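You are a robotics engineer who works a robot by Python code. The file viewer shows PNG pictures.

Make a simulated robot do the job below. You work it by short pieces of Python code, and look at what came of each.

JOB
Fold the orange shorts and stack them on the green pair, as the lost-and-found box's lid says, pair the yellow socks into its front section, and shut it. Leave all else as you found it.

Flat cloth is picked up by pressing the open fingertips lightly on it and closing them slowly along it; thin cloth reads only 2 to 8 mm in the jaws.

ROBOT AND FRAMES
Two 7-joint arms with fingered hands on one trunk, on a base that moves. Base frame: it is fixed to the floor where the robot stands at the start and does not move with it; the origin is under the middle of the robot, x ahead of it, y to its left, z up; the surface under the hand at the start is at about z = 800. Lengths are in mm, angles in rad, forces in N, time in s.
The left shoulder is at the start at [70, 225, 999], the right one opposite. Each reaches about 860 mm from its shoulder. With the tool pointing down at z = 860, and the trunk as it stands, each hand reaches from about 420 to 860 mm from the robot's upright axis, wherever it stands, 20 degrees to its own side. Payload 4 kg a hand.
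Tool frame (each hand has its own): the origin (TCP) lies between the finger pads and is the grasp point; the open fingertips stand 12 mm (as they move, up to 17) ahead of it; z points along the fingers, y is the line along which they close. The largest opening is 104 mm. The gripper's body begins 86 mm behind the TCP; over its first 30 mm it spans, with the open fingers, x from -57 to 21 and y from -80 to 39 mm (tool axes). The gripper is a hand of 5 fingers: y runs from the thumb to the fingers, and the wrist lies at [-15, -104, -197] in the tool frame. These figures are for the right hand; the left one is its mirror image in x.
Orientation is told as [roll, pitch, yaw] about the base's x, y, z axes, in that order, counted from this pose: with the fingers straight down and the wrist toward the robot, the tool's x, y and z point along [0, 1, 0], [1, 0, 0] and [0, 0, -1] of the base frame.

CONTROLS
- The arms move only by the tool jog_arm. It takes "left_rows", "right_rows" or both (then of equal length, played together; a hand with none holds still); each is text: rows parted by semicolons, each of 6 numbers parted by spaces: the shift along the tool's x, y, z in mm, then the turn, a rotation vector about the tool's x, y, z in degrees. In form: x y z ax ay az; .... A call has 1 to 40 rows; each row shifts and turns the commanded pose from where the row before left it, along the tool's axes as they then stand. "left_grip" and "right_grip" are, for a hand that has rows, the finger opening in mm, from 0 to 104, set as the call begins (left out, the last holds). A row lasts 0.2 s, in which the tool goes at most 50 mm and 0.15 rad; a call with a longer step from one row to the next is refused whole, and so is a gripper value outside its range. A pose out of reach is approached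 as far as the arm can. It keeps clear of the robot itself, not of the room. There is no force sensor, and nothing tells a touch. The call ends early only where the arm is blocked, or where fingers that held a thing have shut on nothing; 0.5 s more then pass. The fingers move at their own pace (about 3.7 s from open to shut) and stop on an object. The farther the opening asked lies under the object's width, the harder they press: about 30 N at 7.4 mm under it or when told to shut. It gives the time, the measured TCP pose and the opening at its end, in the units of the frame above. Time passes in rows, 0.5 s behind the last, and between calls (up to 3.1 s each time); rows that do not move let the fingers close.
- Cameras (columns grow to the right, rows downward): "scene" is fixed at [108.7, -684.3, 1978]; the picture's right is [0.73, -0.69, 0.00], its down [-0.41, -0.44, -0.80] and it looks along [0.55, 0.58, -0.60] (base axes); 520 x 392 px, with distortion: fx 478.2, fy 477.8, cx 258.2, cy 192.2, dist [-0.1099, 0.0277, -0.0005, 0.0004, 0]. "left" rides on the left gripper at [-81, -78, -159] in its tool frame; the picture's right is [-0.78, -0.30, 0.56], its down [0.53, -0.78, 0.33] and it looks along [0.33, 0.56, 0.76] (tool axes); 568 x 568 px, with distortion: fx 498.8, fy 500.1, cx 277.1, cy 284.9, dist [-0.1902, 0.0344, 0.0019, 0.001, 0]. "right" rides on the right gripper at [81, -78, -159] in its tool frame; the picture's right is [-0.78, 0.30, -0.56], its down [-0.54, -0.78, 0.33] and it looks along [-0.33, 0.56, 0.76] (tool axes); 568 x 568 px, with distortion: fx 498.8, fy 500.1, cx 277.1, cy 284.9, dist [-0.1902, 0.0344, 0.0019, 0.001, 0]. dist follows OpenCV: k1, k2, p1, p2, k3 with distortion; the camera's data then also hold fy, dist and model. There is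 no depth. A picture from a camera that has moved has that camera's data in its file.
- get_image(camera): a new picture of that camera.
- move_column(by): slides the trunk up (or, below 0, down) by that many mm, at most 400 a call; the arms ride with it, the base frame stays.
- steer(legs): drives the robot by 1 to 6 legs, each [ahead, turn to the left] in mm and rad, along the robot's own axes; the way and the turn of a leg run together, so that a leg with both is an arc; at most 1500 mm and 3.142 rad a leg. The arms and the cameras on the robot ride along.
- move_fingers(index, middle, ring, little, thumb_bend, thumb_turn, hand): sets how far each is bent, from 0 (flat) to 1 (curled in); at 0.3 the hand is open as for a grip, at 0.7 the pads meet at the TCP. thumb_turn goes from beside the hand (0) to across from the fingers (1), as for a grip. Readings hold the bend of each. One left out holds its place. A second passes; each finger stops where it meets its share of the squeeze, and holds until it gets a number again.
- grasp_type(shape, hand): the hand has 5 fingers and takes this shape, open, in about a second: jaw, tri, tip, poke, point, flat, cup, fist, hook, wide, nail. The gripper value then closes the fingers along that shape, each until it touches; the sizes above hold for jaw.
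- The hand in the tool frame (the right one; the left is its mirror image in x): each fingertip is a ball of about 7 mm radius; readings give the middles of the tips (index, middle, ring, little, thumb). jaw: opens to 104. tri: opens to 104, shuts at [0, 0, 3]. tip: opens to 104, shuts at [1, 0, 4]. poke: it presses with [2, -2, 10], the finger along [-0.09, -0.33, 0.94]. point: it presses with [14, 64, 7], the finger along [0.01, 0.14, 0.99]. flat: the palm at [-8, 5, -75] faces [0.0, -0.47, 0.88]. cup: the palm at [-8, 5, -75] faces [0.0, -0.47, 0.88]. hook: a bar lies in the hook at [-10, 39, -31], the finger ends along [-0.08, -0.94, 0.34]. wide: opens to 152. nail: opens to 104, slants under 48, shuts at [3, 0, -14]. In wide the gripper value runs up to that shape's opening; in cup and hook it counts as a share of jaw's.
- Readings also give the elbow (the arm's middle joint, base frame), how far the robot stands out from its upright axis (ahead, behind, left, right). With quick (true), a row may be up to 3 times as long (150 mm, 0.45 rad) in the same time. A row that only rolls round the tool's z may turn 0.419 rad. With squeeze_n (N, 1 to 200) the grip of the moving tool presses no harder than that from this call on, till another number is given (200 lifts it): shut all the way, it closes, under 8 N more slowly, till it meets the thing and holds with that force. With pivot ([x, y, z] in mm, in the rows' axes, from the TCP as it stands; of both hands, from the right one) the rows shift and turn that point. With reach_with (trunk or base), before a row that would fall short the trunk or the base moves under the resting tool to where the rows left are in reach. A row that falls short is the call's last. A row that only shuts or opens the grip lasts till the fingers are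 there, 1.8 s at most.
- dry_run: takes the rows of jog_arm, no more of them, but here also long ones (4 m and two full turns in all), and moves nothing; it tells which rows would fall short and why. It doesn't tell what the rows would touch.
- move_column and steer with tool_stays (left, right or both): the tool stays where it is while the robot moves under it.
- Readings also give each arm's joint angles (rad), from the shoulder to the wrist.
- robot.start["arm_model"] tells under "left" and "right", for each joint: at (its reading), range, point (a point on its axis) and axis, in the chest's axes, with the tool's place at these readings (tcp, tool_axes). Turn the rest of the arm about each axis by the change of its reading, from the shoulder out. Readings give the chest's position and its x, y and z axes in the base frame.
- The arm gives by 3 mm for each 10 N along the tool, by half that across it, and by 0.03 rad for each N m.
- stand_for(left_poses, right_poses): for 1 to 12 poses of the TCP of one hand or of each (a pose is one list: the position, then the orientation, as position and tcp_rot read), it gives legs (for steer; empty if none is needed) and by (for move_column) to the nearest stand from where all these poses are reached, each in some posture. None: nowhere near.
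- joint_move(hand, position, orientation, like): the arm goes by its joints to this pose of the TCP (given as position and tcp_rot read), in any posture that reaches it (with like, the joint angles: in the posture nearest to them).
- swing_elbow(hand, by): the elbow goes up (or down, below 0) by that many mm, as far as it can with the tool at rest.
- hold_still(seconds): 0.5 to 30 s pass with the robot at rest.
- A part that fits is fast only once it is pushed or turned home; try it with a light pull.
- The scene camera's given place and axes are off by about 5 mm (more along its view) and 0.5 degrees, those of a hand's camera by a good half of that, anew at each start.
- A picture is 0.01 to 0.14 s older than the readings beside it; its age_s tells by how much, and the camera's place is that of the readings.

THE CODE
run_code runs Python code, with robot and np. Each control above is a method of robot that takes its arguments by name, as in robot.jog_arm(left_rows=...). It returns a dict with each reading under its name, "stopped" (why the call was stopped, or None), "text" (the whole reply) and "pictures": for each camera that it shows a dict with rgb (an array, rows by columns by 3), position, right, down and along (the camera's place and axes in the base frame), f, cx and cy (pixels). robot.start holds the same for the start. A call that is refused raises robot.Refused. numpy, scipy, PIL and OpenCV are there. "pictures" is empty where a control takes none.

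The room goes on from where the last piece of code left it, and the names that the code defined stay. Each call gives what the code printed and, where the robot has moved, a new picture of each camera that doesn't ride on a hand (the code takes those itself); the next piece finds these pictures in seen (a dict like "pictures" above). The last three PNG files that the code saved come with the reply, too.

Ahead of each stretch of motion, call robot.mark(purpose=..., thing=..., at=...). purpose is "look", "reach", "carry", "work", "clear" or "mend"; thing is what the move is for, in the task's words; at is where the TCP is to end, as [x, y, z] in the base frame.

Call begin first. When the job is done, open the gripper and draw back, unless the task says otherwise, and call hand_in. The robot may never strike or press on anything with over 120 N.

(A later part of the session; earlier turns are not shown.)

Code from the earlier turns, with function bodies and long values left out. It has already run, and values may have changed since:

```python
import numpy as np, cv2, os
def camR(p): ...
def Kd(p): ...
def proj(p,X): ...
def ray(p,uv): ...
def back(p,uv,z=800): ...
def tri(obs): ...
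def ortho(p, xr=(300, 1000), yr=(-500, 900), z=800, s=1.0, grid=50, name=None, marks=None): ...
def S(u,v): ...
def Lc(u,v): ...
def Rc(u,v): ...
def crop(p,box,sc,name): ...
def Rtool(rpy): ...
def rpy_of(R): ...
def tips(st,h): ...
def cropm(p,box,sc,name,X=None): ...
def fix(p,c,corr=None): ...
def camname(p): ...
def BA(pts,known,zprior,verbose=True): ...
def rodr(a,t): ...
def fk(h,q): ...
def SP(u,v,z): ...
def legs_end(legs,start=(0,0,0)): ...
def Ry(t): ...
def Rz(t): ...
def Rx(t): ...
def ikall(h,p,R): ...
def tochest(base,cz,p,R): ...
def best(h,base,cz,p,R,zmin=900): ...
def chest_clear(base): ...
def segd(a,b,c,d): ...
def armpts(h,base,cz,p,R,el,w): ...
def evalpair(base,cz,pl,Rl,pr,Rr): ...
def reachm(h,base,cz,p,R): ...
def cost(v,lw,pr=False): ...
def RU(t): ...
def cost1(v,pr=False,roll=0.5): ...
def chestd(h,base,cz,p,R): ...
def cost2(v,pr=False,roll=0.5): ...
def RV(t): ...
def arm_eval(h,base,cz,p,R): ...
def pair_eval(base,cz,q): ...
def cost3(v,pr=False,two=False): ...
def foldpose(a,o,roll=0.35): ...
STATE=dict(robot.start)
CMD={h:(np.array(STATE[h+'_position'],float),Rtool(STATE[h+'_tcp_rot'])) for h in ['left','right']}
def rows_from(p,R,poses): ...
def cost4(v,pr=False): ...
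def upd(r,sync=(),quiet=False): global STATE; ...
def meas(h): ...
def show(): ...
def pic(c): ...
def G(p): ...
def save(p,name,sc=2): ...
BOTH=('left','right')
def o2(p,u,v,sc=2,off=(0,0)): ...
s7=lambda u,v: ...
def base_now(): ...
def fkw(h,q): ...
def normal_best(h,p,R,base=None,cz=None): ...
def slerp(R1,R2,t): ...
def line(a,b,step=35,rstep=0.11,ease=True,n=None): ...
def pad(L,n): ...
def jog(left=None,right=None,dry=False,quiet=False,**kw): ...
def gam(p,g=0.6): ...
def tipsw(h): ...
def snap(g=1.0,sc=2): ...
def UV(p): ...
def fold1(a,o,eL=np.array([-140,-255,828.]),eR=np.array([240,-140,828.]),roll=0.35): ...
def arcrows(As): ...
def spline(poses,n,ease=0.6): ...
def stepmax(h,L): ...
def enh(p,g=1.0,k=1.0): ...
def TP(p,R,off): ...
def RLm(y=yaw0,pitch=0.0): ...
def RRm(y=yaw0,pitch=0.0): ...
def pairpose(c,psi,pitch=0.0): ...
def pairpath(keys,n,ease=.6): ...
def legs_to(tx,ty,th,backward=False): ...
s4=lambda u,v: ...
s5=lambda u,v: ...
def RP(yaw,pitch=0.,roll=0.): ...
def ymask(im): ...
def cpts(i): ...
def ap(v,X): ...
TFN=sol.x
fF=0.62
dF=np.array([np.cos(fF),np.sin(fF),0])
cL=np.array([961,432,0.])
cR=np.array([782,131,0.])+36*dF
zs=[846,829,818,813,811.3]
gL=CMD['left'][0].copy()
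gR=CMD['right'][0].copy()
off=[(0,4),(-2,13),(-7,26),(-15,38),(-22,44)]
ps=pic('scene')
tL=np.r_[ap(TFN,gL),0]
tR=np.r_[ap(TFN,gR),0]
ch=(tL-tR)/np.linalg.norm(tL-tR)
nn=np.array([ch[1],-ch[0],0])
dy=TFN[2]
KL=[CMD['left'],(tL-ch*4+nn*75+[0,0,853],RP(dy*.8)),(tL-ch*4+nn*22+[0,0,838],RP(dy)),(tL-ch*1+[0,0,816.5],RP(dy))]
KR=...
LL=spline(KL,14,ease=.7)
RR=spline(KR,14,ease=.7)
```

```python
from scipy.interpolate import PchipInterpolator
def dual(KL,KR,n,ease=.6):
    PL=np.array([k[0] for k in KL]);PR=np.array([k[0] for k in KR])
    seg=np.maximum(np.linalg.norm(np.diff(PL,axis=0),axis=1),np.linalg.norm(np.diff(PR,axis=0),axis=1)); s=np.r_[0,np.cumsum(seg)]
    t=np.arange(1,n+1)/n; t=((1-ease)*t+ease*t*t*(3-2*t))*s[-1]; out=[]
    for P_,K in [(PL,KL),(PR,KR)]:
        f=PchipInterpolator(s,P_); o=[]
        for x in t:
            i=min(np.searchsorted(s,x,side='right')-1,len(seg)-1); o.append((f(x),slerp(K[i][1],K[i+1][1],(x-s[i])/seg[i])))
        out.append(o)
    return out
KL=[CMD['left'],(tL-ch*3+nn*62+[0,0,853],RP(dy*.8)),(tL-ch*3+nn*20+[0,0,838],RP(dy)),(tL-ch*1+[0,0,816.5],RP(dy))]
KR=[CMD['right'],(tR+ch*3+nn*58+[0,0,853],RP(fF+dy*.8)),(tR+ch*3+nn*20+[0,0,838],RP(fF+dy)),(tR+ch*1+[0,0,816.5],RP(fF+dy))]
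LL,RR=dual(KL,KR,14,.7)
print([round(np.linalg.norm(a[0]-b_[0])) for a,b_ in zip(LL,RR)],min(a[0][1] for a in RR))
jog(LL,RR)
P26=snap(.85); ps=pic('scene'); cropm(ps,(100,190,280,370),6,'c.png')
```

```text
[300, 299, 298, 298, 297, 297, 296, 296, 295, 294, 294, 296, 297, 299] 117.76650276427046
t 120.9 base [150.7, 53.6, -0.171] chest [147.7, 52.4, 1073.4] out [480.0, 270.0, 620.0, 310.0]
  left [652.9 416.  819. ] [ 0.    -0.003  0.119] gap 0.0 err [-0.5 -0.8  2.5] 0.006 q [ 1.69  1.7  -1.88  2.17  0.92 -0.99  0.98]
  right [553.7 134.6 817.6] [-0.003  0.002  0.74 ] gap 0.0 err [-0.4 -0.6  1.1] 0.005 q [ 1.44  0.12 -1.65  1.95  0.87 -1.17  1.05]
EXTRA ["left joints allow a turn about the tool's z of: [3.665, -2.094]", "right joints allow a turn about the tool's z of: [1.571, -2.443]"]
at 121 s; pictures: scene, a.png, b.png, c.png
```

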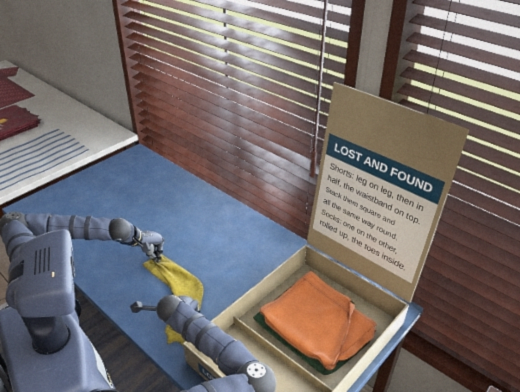

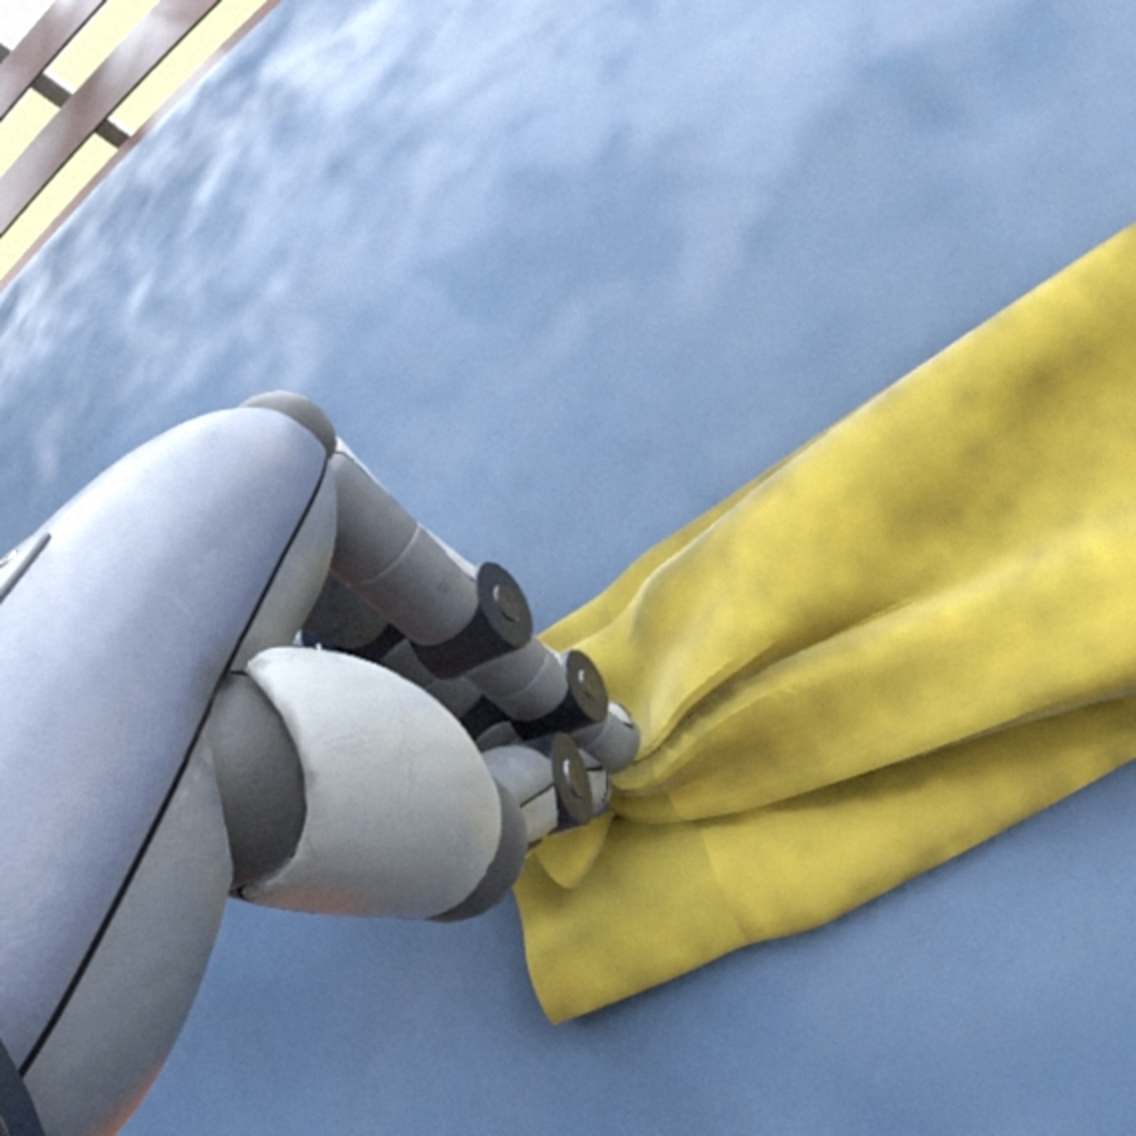

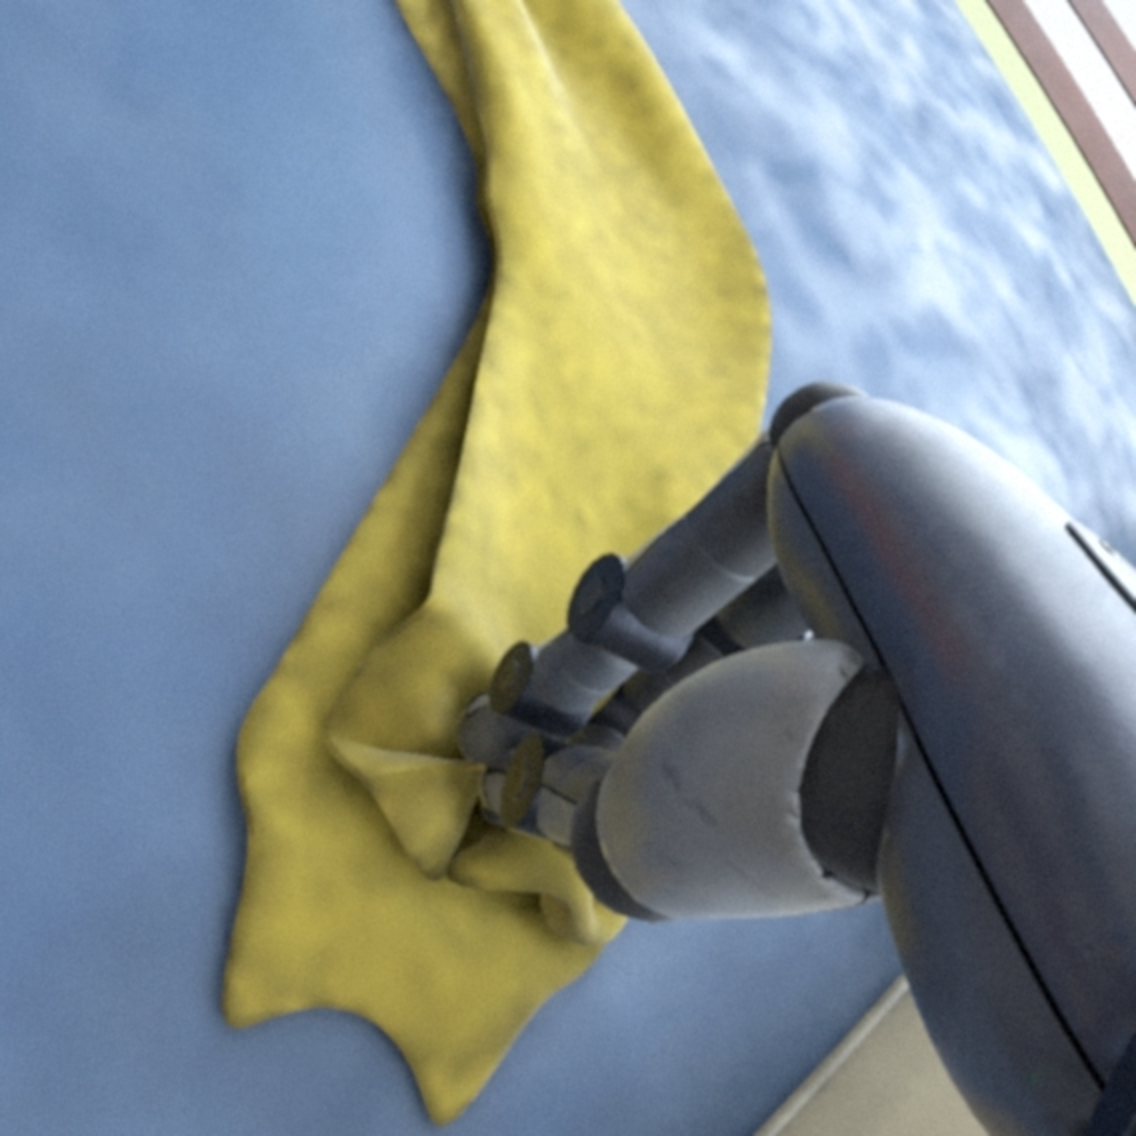

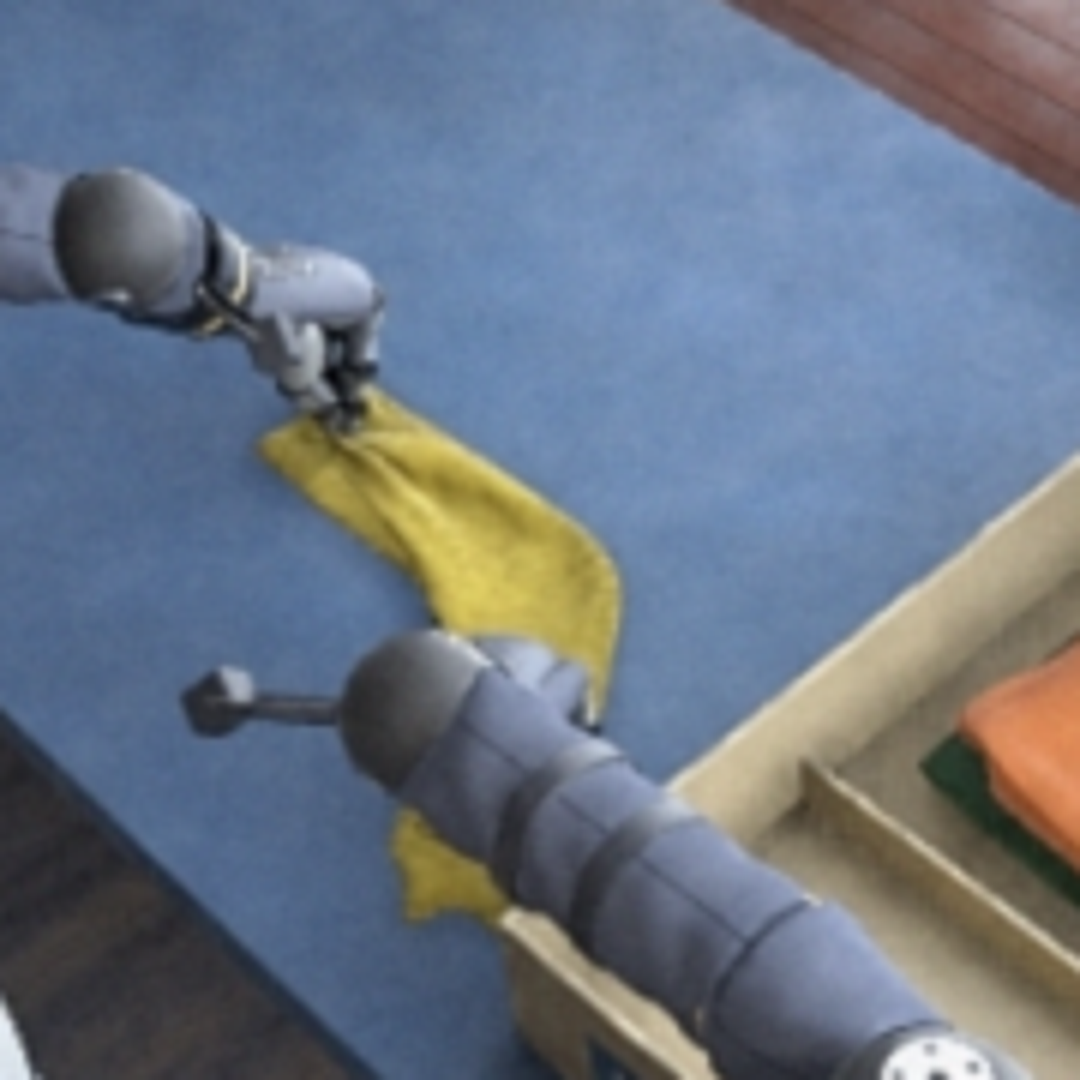

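```python
fN=fF+dy; dN_=np.array([np.cos(fN),np.sin(fN),0])
pl=CMD['left'][0]; pr=CMD['right'][0]
n=9
LL=[(np.r_[pl[:2]+np.array([-4,0])*(i+1)/n,815.3],RP(dy)) for i in range(n)]
RR=[(np.r_[(pr-dN_*22*(i+1)/n)[:2],815.0],RP(fN)) for i in range(n)]
LL+=[(LL[-1][0]+[0,0,z],RP(dy)) for z in [6,22,45]]; RR+=[(RR[-1][0]+[0,0,z],RP(fN)) for z in [6,22,45]]
robot.mark(purpose='clear',thing='yellow socks',at=LL[-1][0].tolist())
jog(LL,RR,left_grip=48,right_grip=46)
P27=snap(.85); ps=pic('scene'); cropm(ps,(100,190,280,370),6,'c.png')
```

```text
t 124.4 base [150.6, 53.6, -0.171] chest [148.0, 52.8, 1072.1] out [490.0, 270.0, 620.0, 320.0]
  left [649.  417.2 860.9] [ 0.    -0.002  0.12 ] gap 48.2 err [-0.4  0.4  0.6] 0.004 q [ 1.77  1.72 -1.8   2.2   1.04 -1.12  0.89]
  right [538.2 119.9 859.1] [-0.003  0.003  0.74 ] gap 45.5 err [ 0.2 -0.4 -0.9] 0.006 q [ 1.52  0.16 -1.58  2.05  0.96 -1.24  1.07]
EXTRA ["left joints allow a turn about the tool's z of: [3.665, -2.094]", "right joints allow a turn about the tool's z of: [1.745, -2.967]"]
at 124 s; pictures: scene, a.png, b.png, c.png
```

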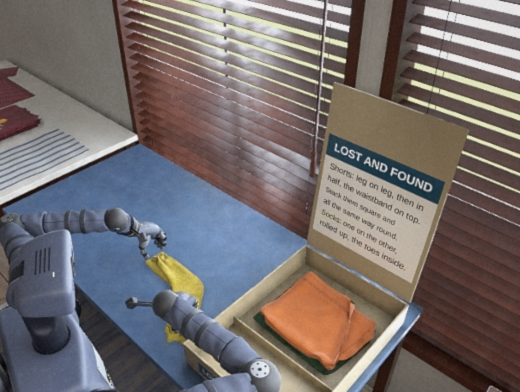

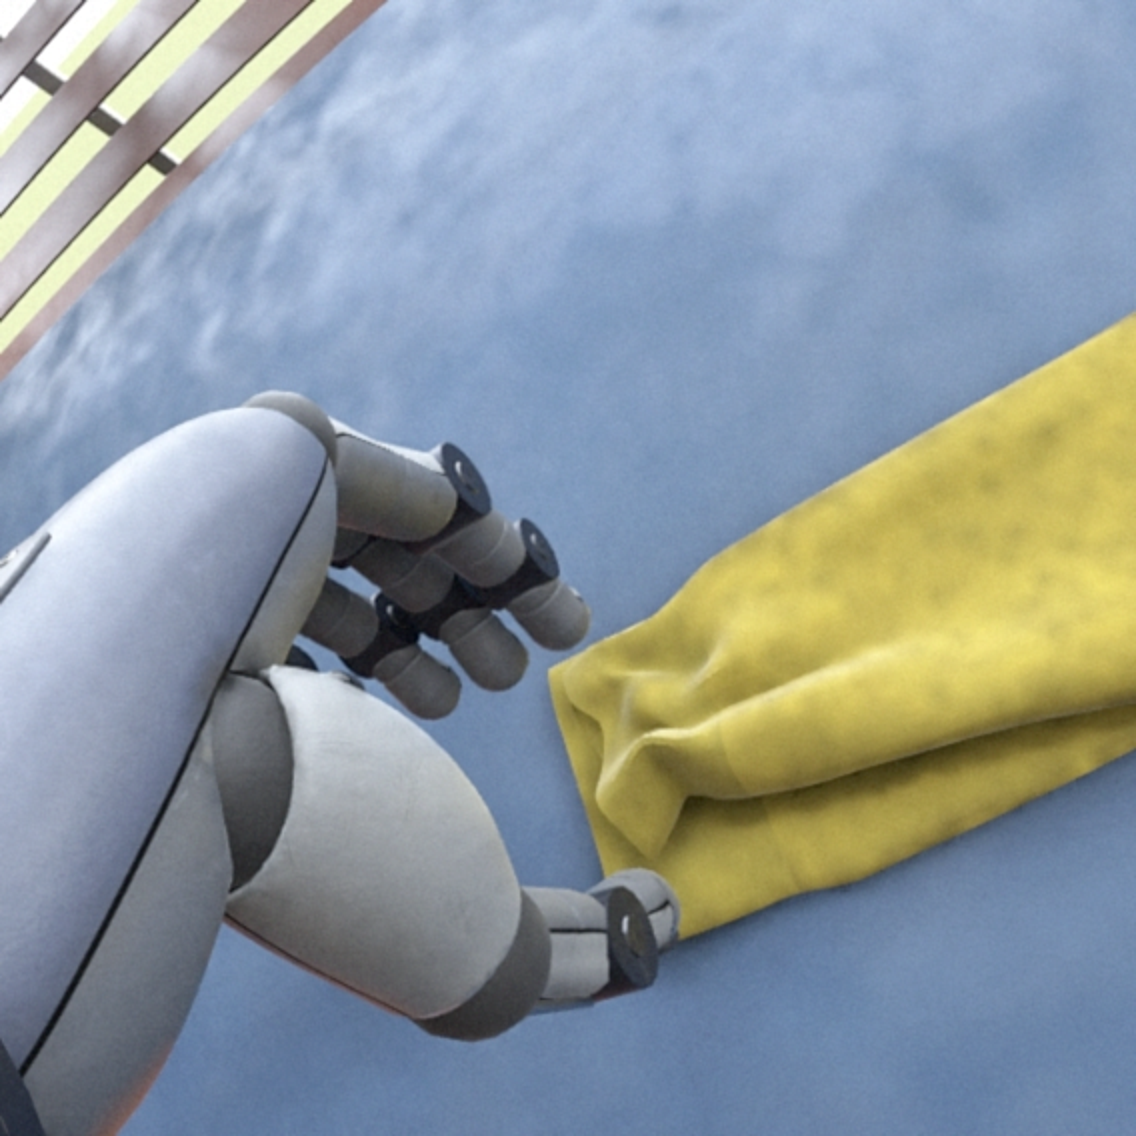

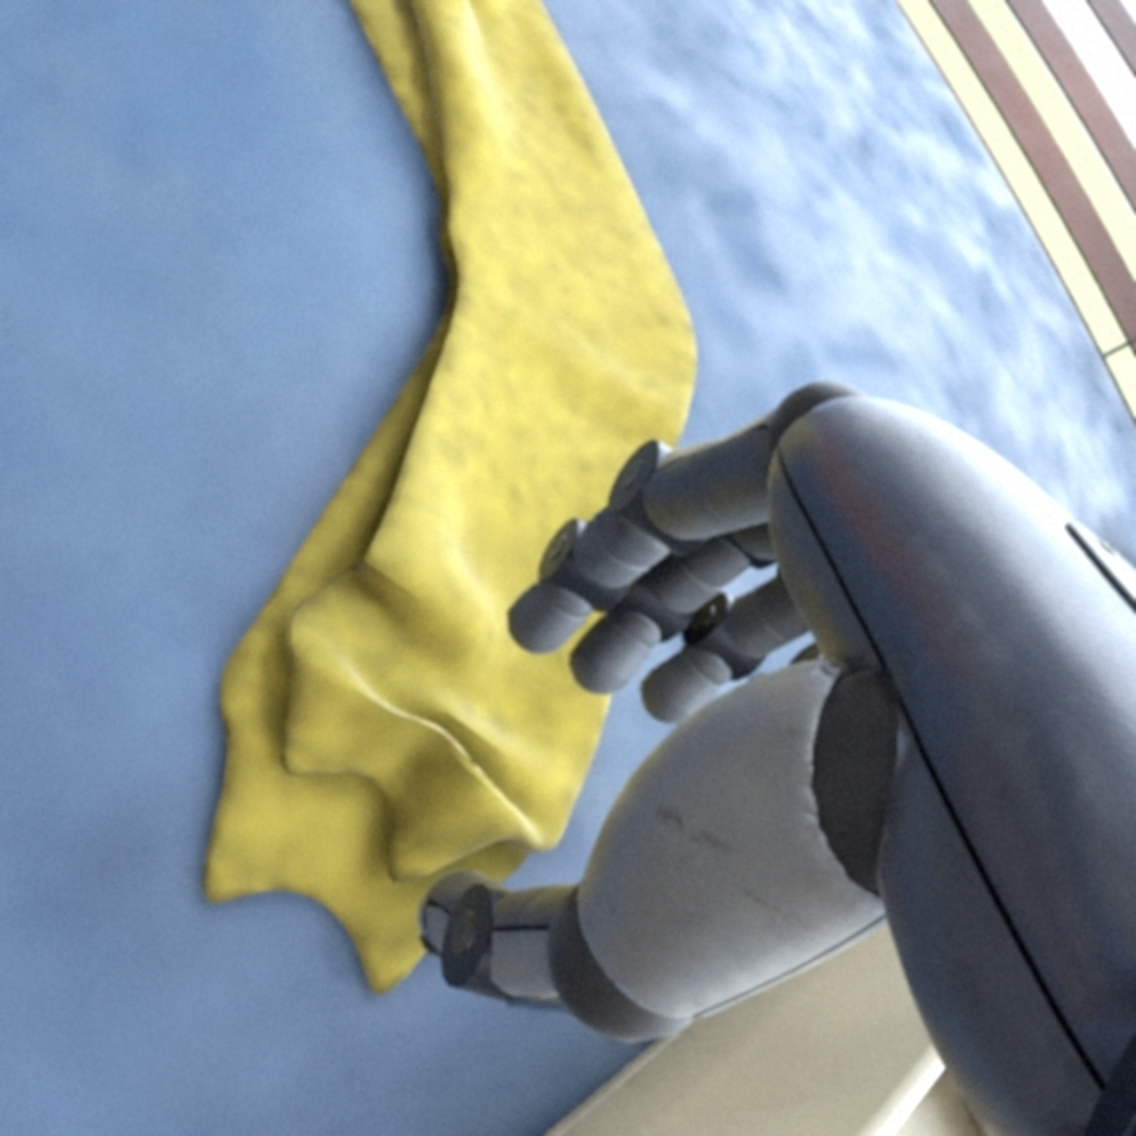

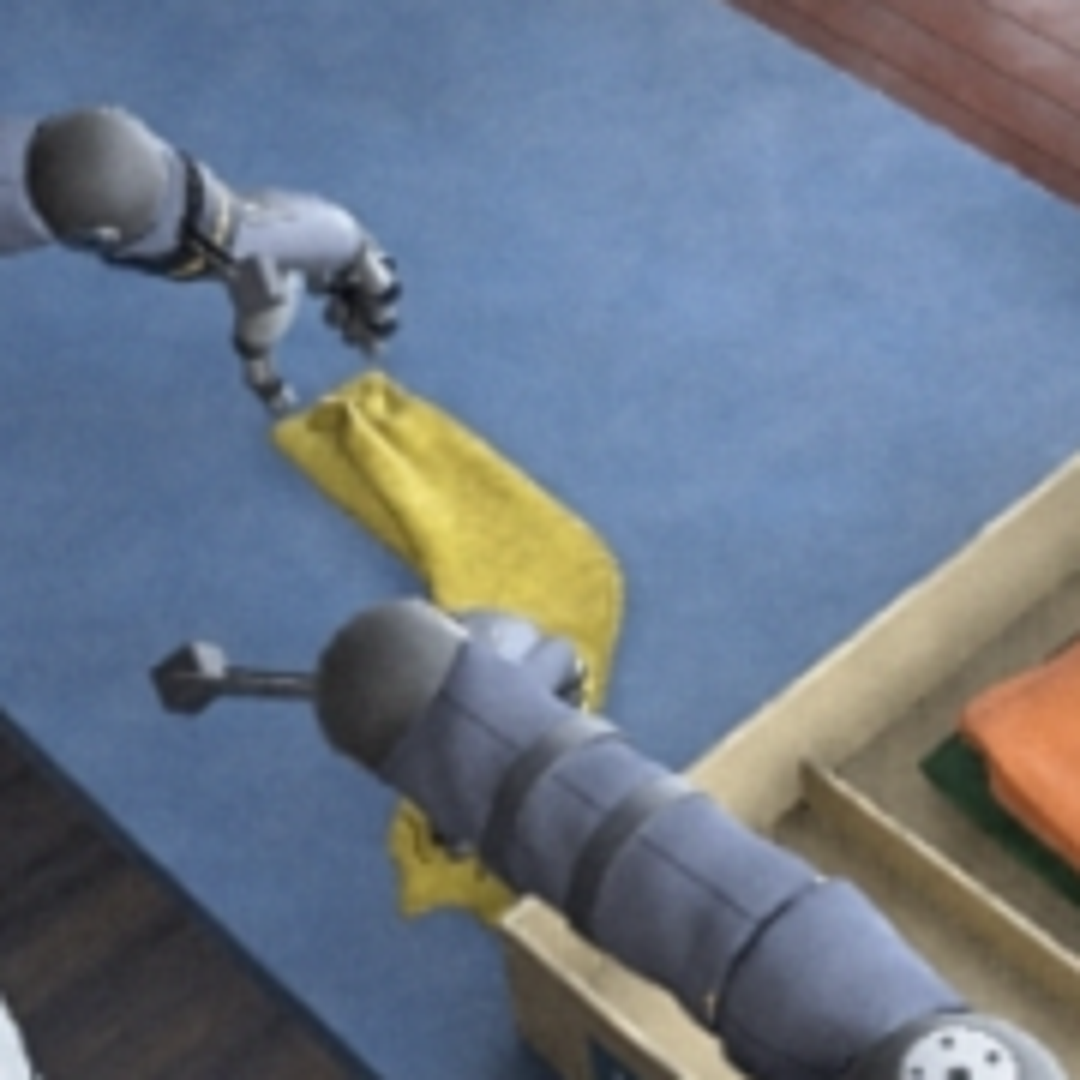

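```python
ortho(enh(G(P27['right']),1.0,1.2),xr=(460,760),yr=(50,480),name='a.png',s=3,z=806,marks=tipsw('right'))
ortho(enh(G(P27['left']),1.0,1.2),xr=(460,760),yr=(50,480),name='b.png',s=3,z=806)
b,cz=base_now()
for p,pt in [([600,178,835],-.35),([620,195,835],-.35),([620,195,835],-.6),([634,208,835],-.3)]:
    print(p,pt,normal_best('right',np.array(p,float),RP(0.74,pt)))
```

```text
[600, 178, 835] -0.35 (np.float64(0.2), array([ 1.55, -0.2 , -1.59,  1.35,  1.37, -1.31,  0.66]))
[620, 195, 835] -0.35 (np.float64(0.13), array([ 1.55, -0.27, -1.59,  1.2 ,  1.39, -1.3 ,  0.58]))
[620, 195, 835] -0.6 (np.float64(-0.07), array([ 1.54, -0.48, -1.59,  0.79,  1.55, -1.5 ,  0.35]))
[634, 208, 835] -0.3 (np.float64(0.11), array([ 1.54, -0.3 , -1.6 ,  1.15,  1.37, -1.25,  0.56]))
at 124 s; pictures: a.png, b.png
```

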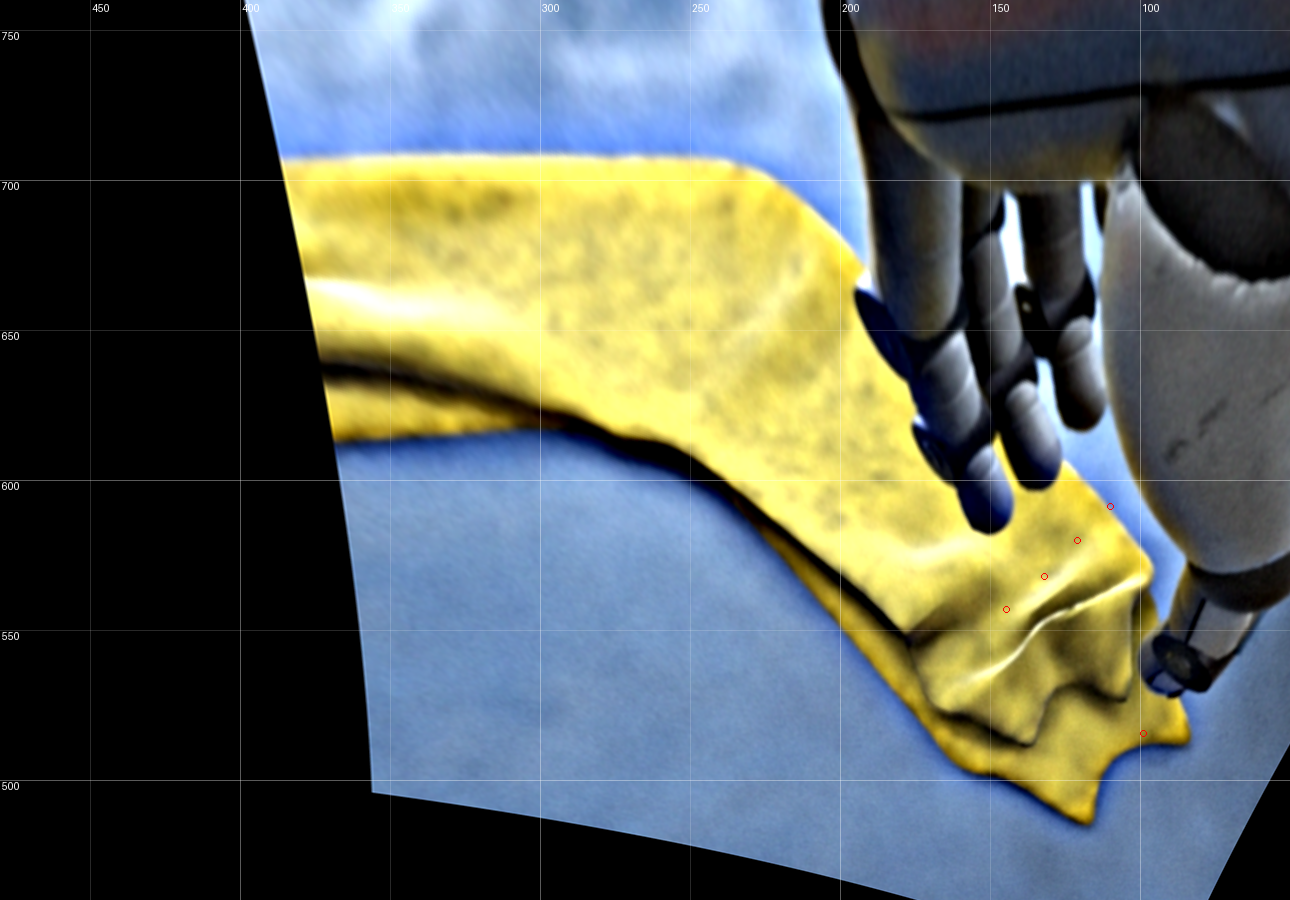

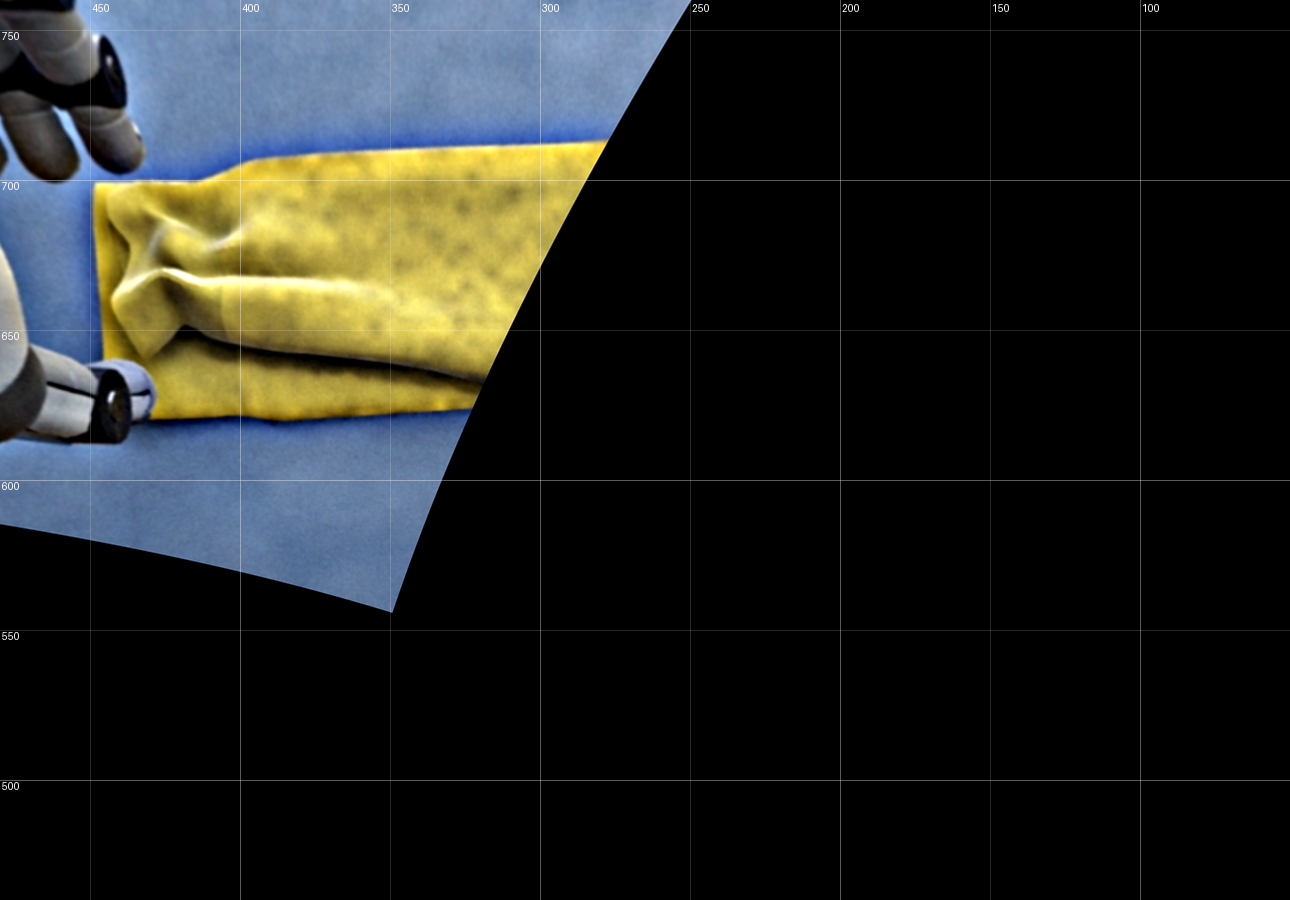

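```python
show()
ps=pic('scene'); 
from PIL import Image
Image.fromarray(ps['rgb']).resize((1560,1176),Image.LANCZOS).save('s.png')
snap(1.0)
```

```text
t 124.4 base [150.6, 53.6, -0.171] chest [148.0, 52.8, 1072.1] out [490.0, 270.0, 620.0, 320.0]
  left [649.  417.2 860.9] [ 0.    -0.002  0.12 ] gap 48.2 err [-0.4  0.4  0.6] 0.004 q [ 1.77  1.72 -1.8   2.2   1.04 -1.12  0.89]
  right [538.2 119.9 859.1] [-0.003  0.003  0.74 ] gap 45.5 err [ 0.2 -0.4 -0.9] 0.006 q [ 1.52  0.16 -1.58  2.05  0.96 -1.24  1.07]
at 124 s; pictures: s.png, a.png, b.png
```

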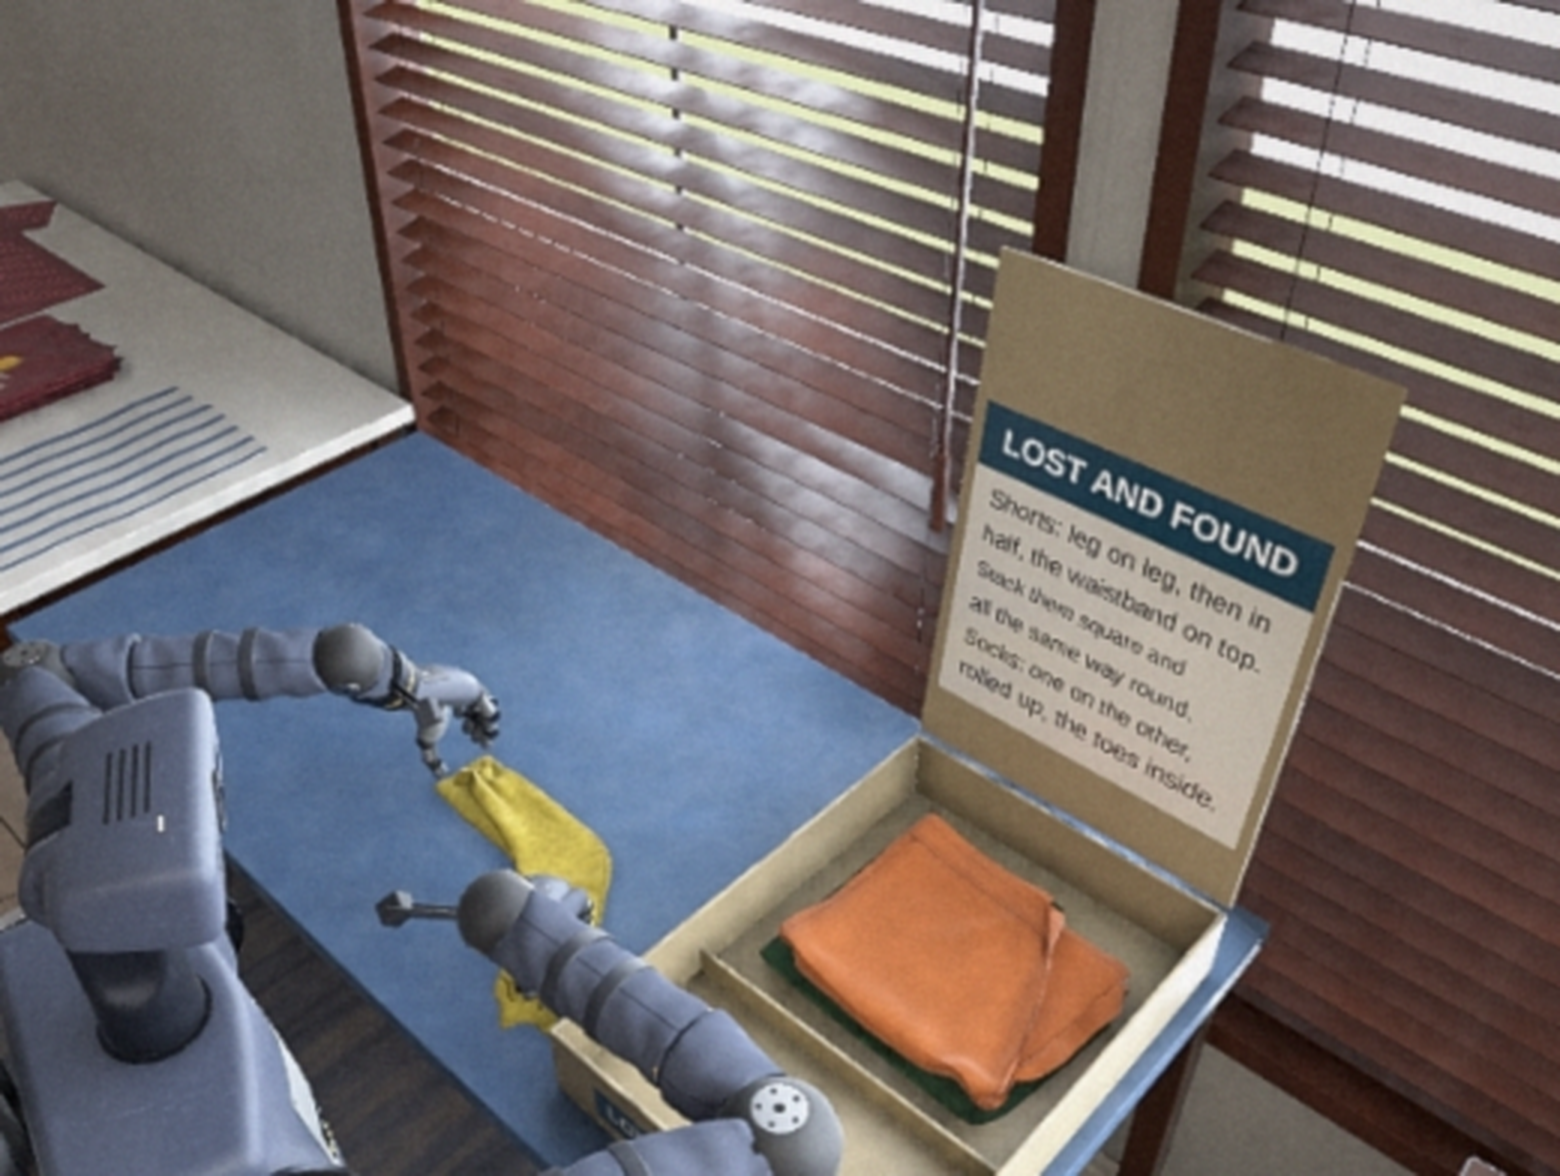

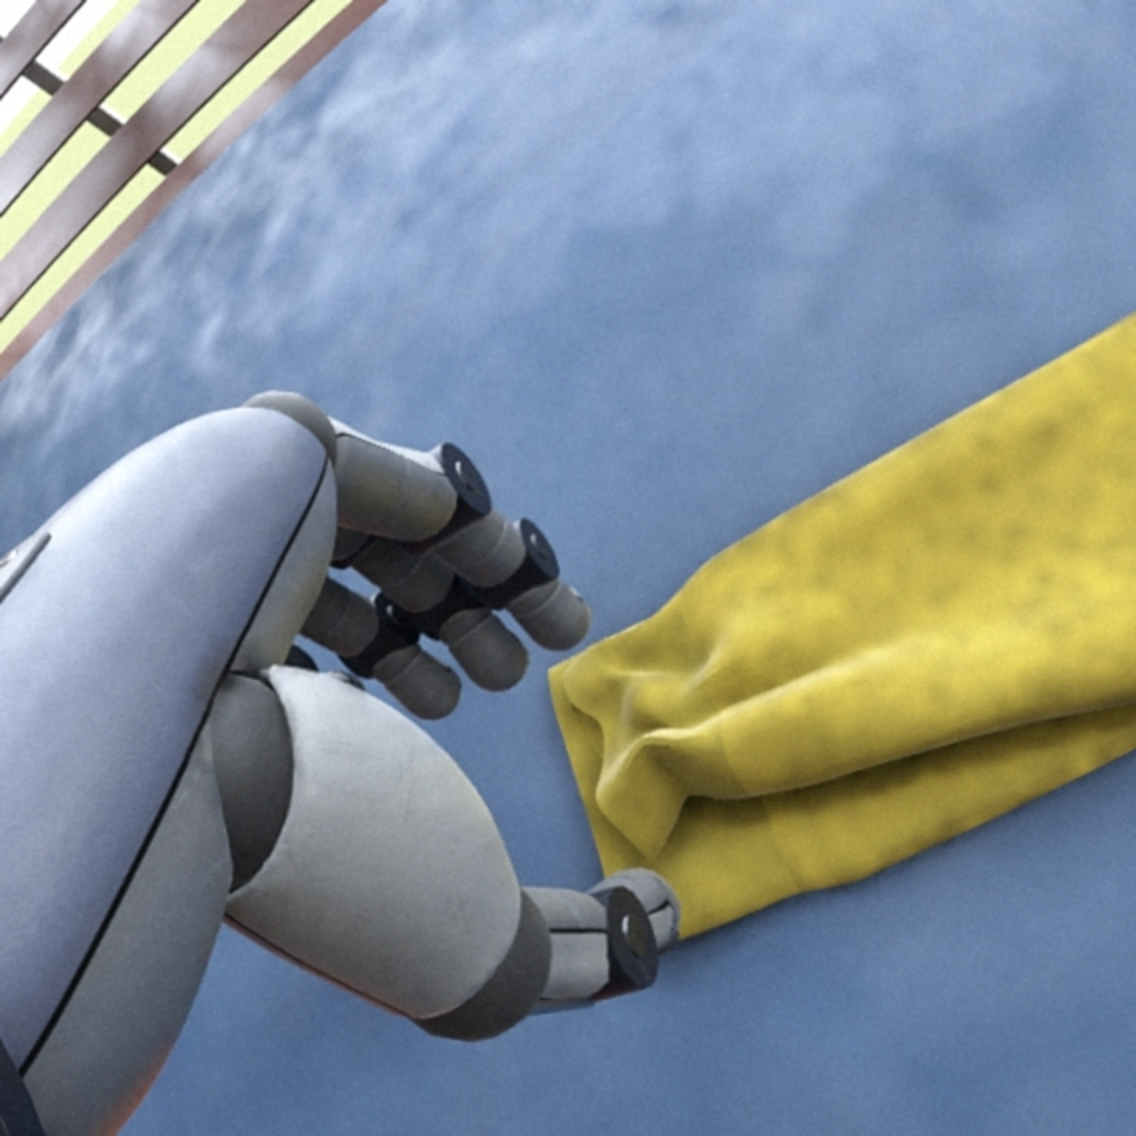

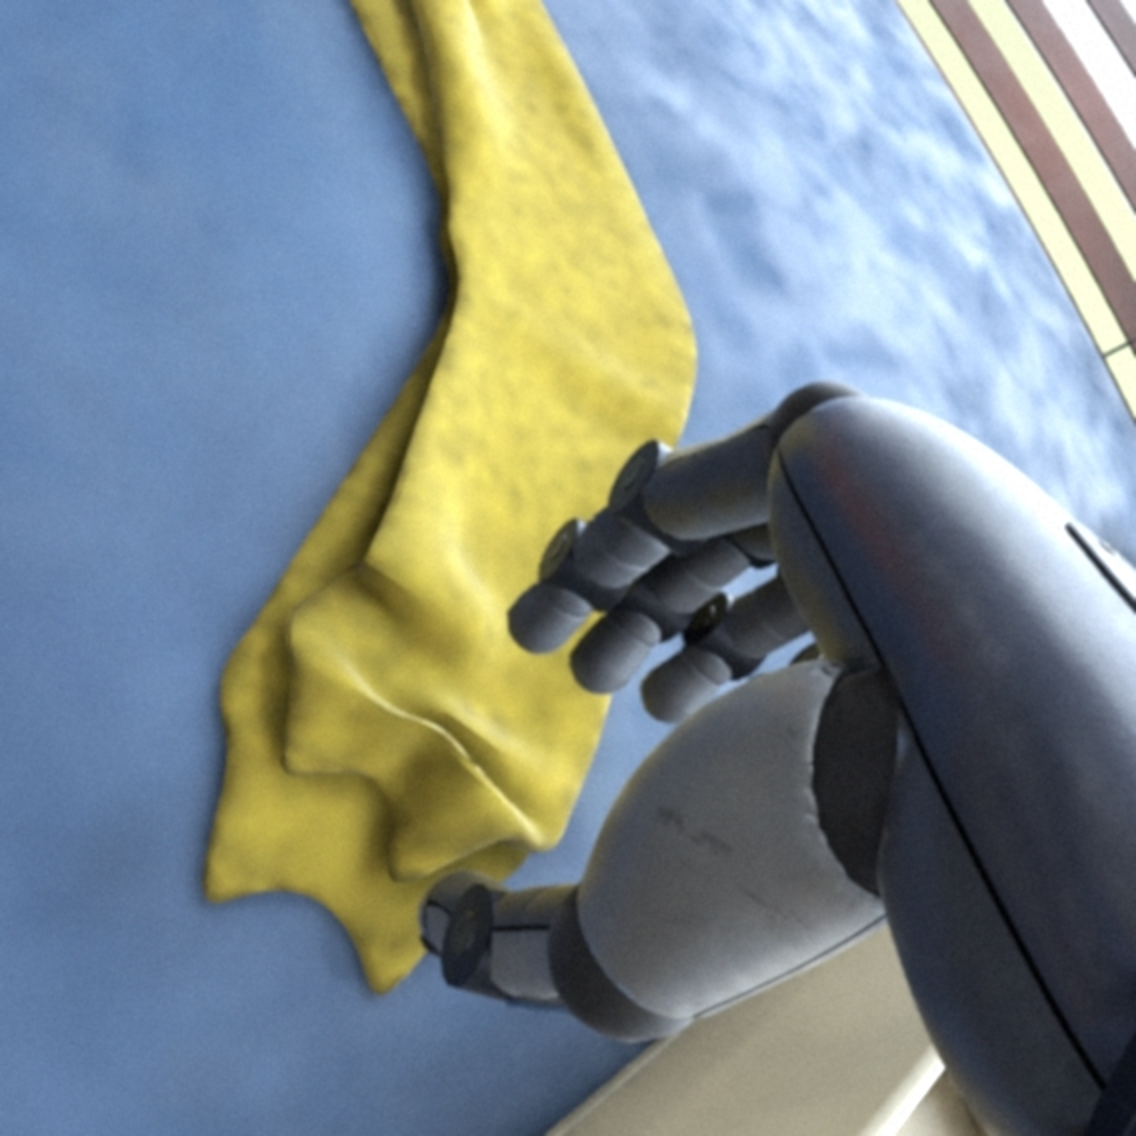

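```python
f=0.74; U=np.array([np.cos(f),np.sin(f),0]); V=np.array([-np.sin(f),np.cos(f),0]); O=np.array([508,106,0.])
def ST(s,t,z): return O+U*s+V*t+np.array([0,0,z])
def st(p): d=np.array(p,float)-O; return np.array([d@U,d@V,p[2]]).round(1)
print(st(CMD['right'][0]))
for s,z,pt in [(26,813,.08),(40,813,.04),(55,838,-.05),(80,850,-.2),(102,843,-.32),(114,828,-.38),(148,832,-.38),(150,880,-.3)]:
    print(s,z,pt,normal_best('right',ST(s,3,z),RP(f,pt)))
for s,z,pt in [(90,815,-.6),(90,815,-.4),(140,870,.1),(190,850,.6),(190,850,.8),(215,850,.6),(215,850,.8)]:
    print('L',s,z,pt,normal_best('left',ST(s,0,z),RP(f-np.pi,pt)),normal_best('left',ST(s,0,z),RP(f-np.pi+.2,pt))[0])
Q=snap()
ortho(G(Q['right']),(460,720),(50,330),z=805,s=4,grid=20,name='o.png',marks=[ST(s,0,0) for s in range(0,220,20)])
print(tipsw('right'))
```

```text
[ 31.7  -9.7 860. ]
26 813 0.08 (np.float64(0.41), array([ 1.01,  0.15, -1.37,  2.11,  0.58, -1.44,  0.84]))
40 813 0.04 (np.float64(0.48), array([ 1.04,  0.11, -1.35,  2.03,  0.63, -1.45,  0.81]))
55 838 -0.05 (np.float64(0.47), array([ 1.45,  0.07, -1.57,  1.92,  0.96, -1.26,  1.01]))
80 850 -0.2 (np.float64(0.35), array([ 1.56, -0.05, -1.58,  1.69,  1.22, -1.26,  0.88]))
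102 843 -0.32 (np.float64(0.24), array([ 1.56, -0.16, -1.58,  1.46,  1.34, -1.31,  0.74]))
114 828 -0.38 (np.float64(0.17), array([ 1.48, -0.23, -1.55,  1.33,  1.32, -1.38,  0.65]))
148 832 -0.38 (np.float64(0.07), array([ 1.54, -0.33, -1.6 ,  1.13,  1.41, -1.32,  0.56]))
150 880 -0.3 (np.float64(0.12), array([ 1.66, -0.28, -1.59,  1.22,  1.47, -1.27,  0.62]))
L 90 815 -0.6 (np.float64(0.35), array([ 1.27,  0.81, -1.35,  2.17,  1.44, -1.65, -0.9 ])) 0.37
L 90 815 -0.4 (np.float64(0.43), array([ 1.25,  0.88, -1.31,  2.09,  1.62, -1.56, -1.05])) 0.42
L 140 870 0.1 (np.float64(0.51), array([ 1.64,  1.  , -1.72,  1.68,  2.35, -1.49, -1.62])) 0.58
L 190 850 0.6 (np.float64(0.13), array([ 1.43,  0.86, -1.72,  1.09,  2.73, -1.87, -1.98])) 0.26
L 190 850 0.8 (np.float64(-0.01), array([ 1.32,  0.79, -1.67,  0.91,  2.86, -2.02, -2.  ])) 0.14
L 215 850 0.6 (np.float64(0.06), array([ 1.47,  0.8 , -1.82,  0.93,  2.78, -1.95, -2.06])) 0.2
L 215 850 0.8 (np.float64(-0.12), array([ 1.4 ,  0.7 , -1.87,  0.72,  2.96, -2.12, -2.1 ])) 0.07
[[556.7 144.5 854.6]
 [568.  131.9 854.8]
 [579.7 120.7 859.5]
 [591.3 109.8 870.6]
 [515.6  99.  856.1]]
at 124 s; pictures: a.png, b.png, o.png
```

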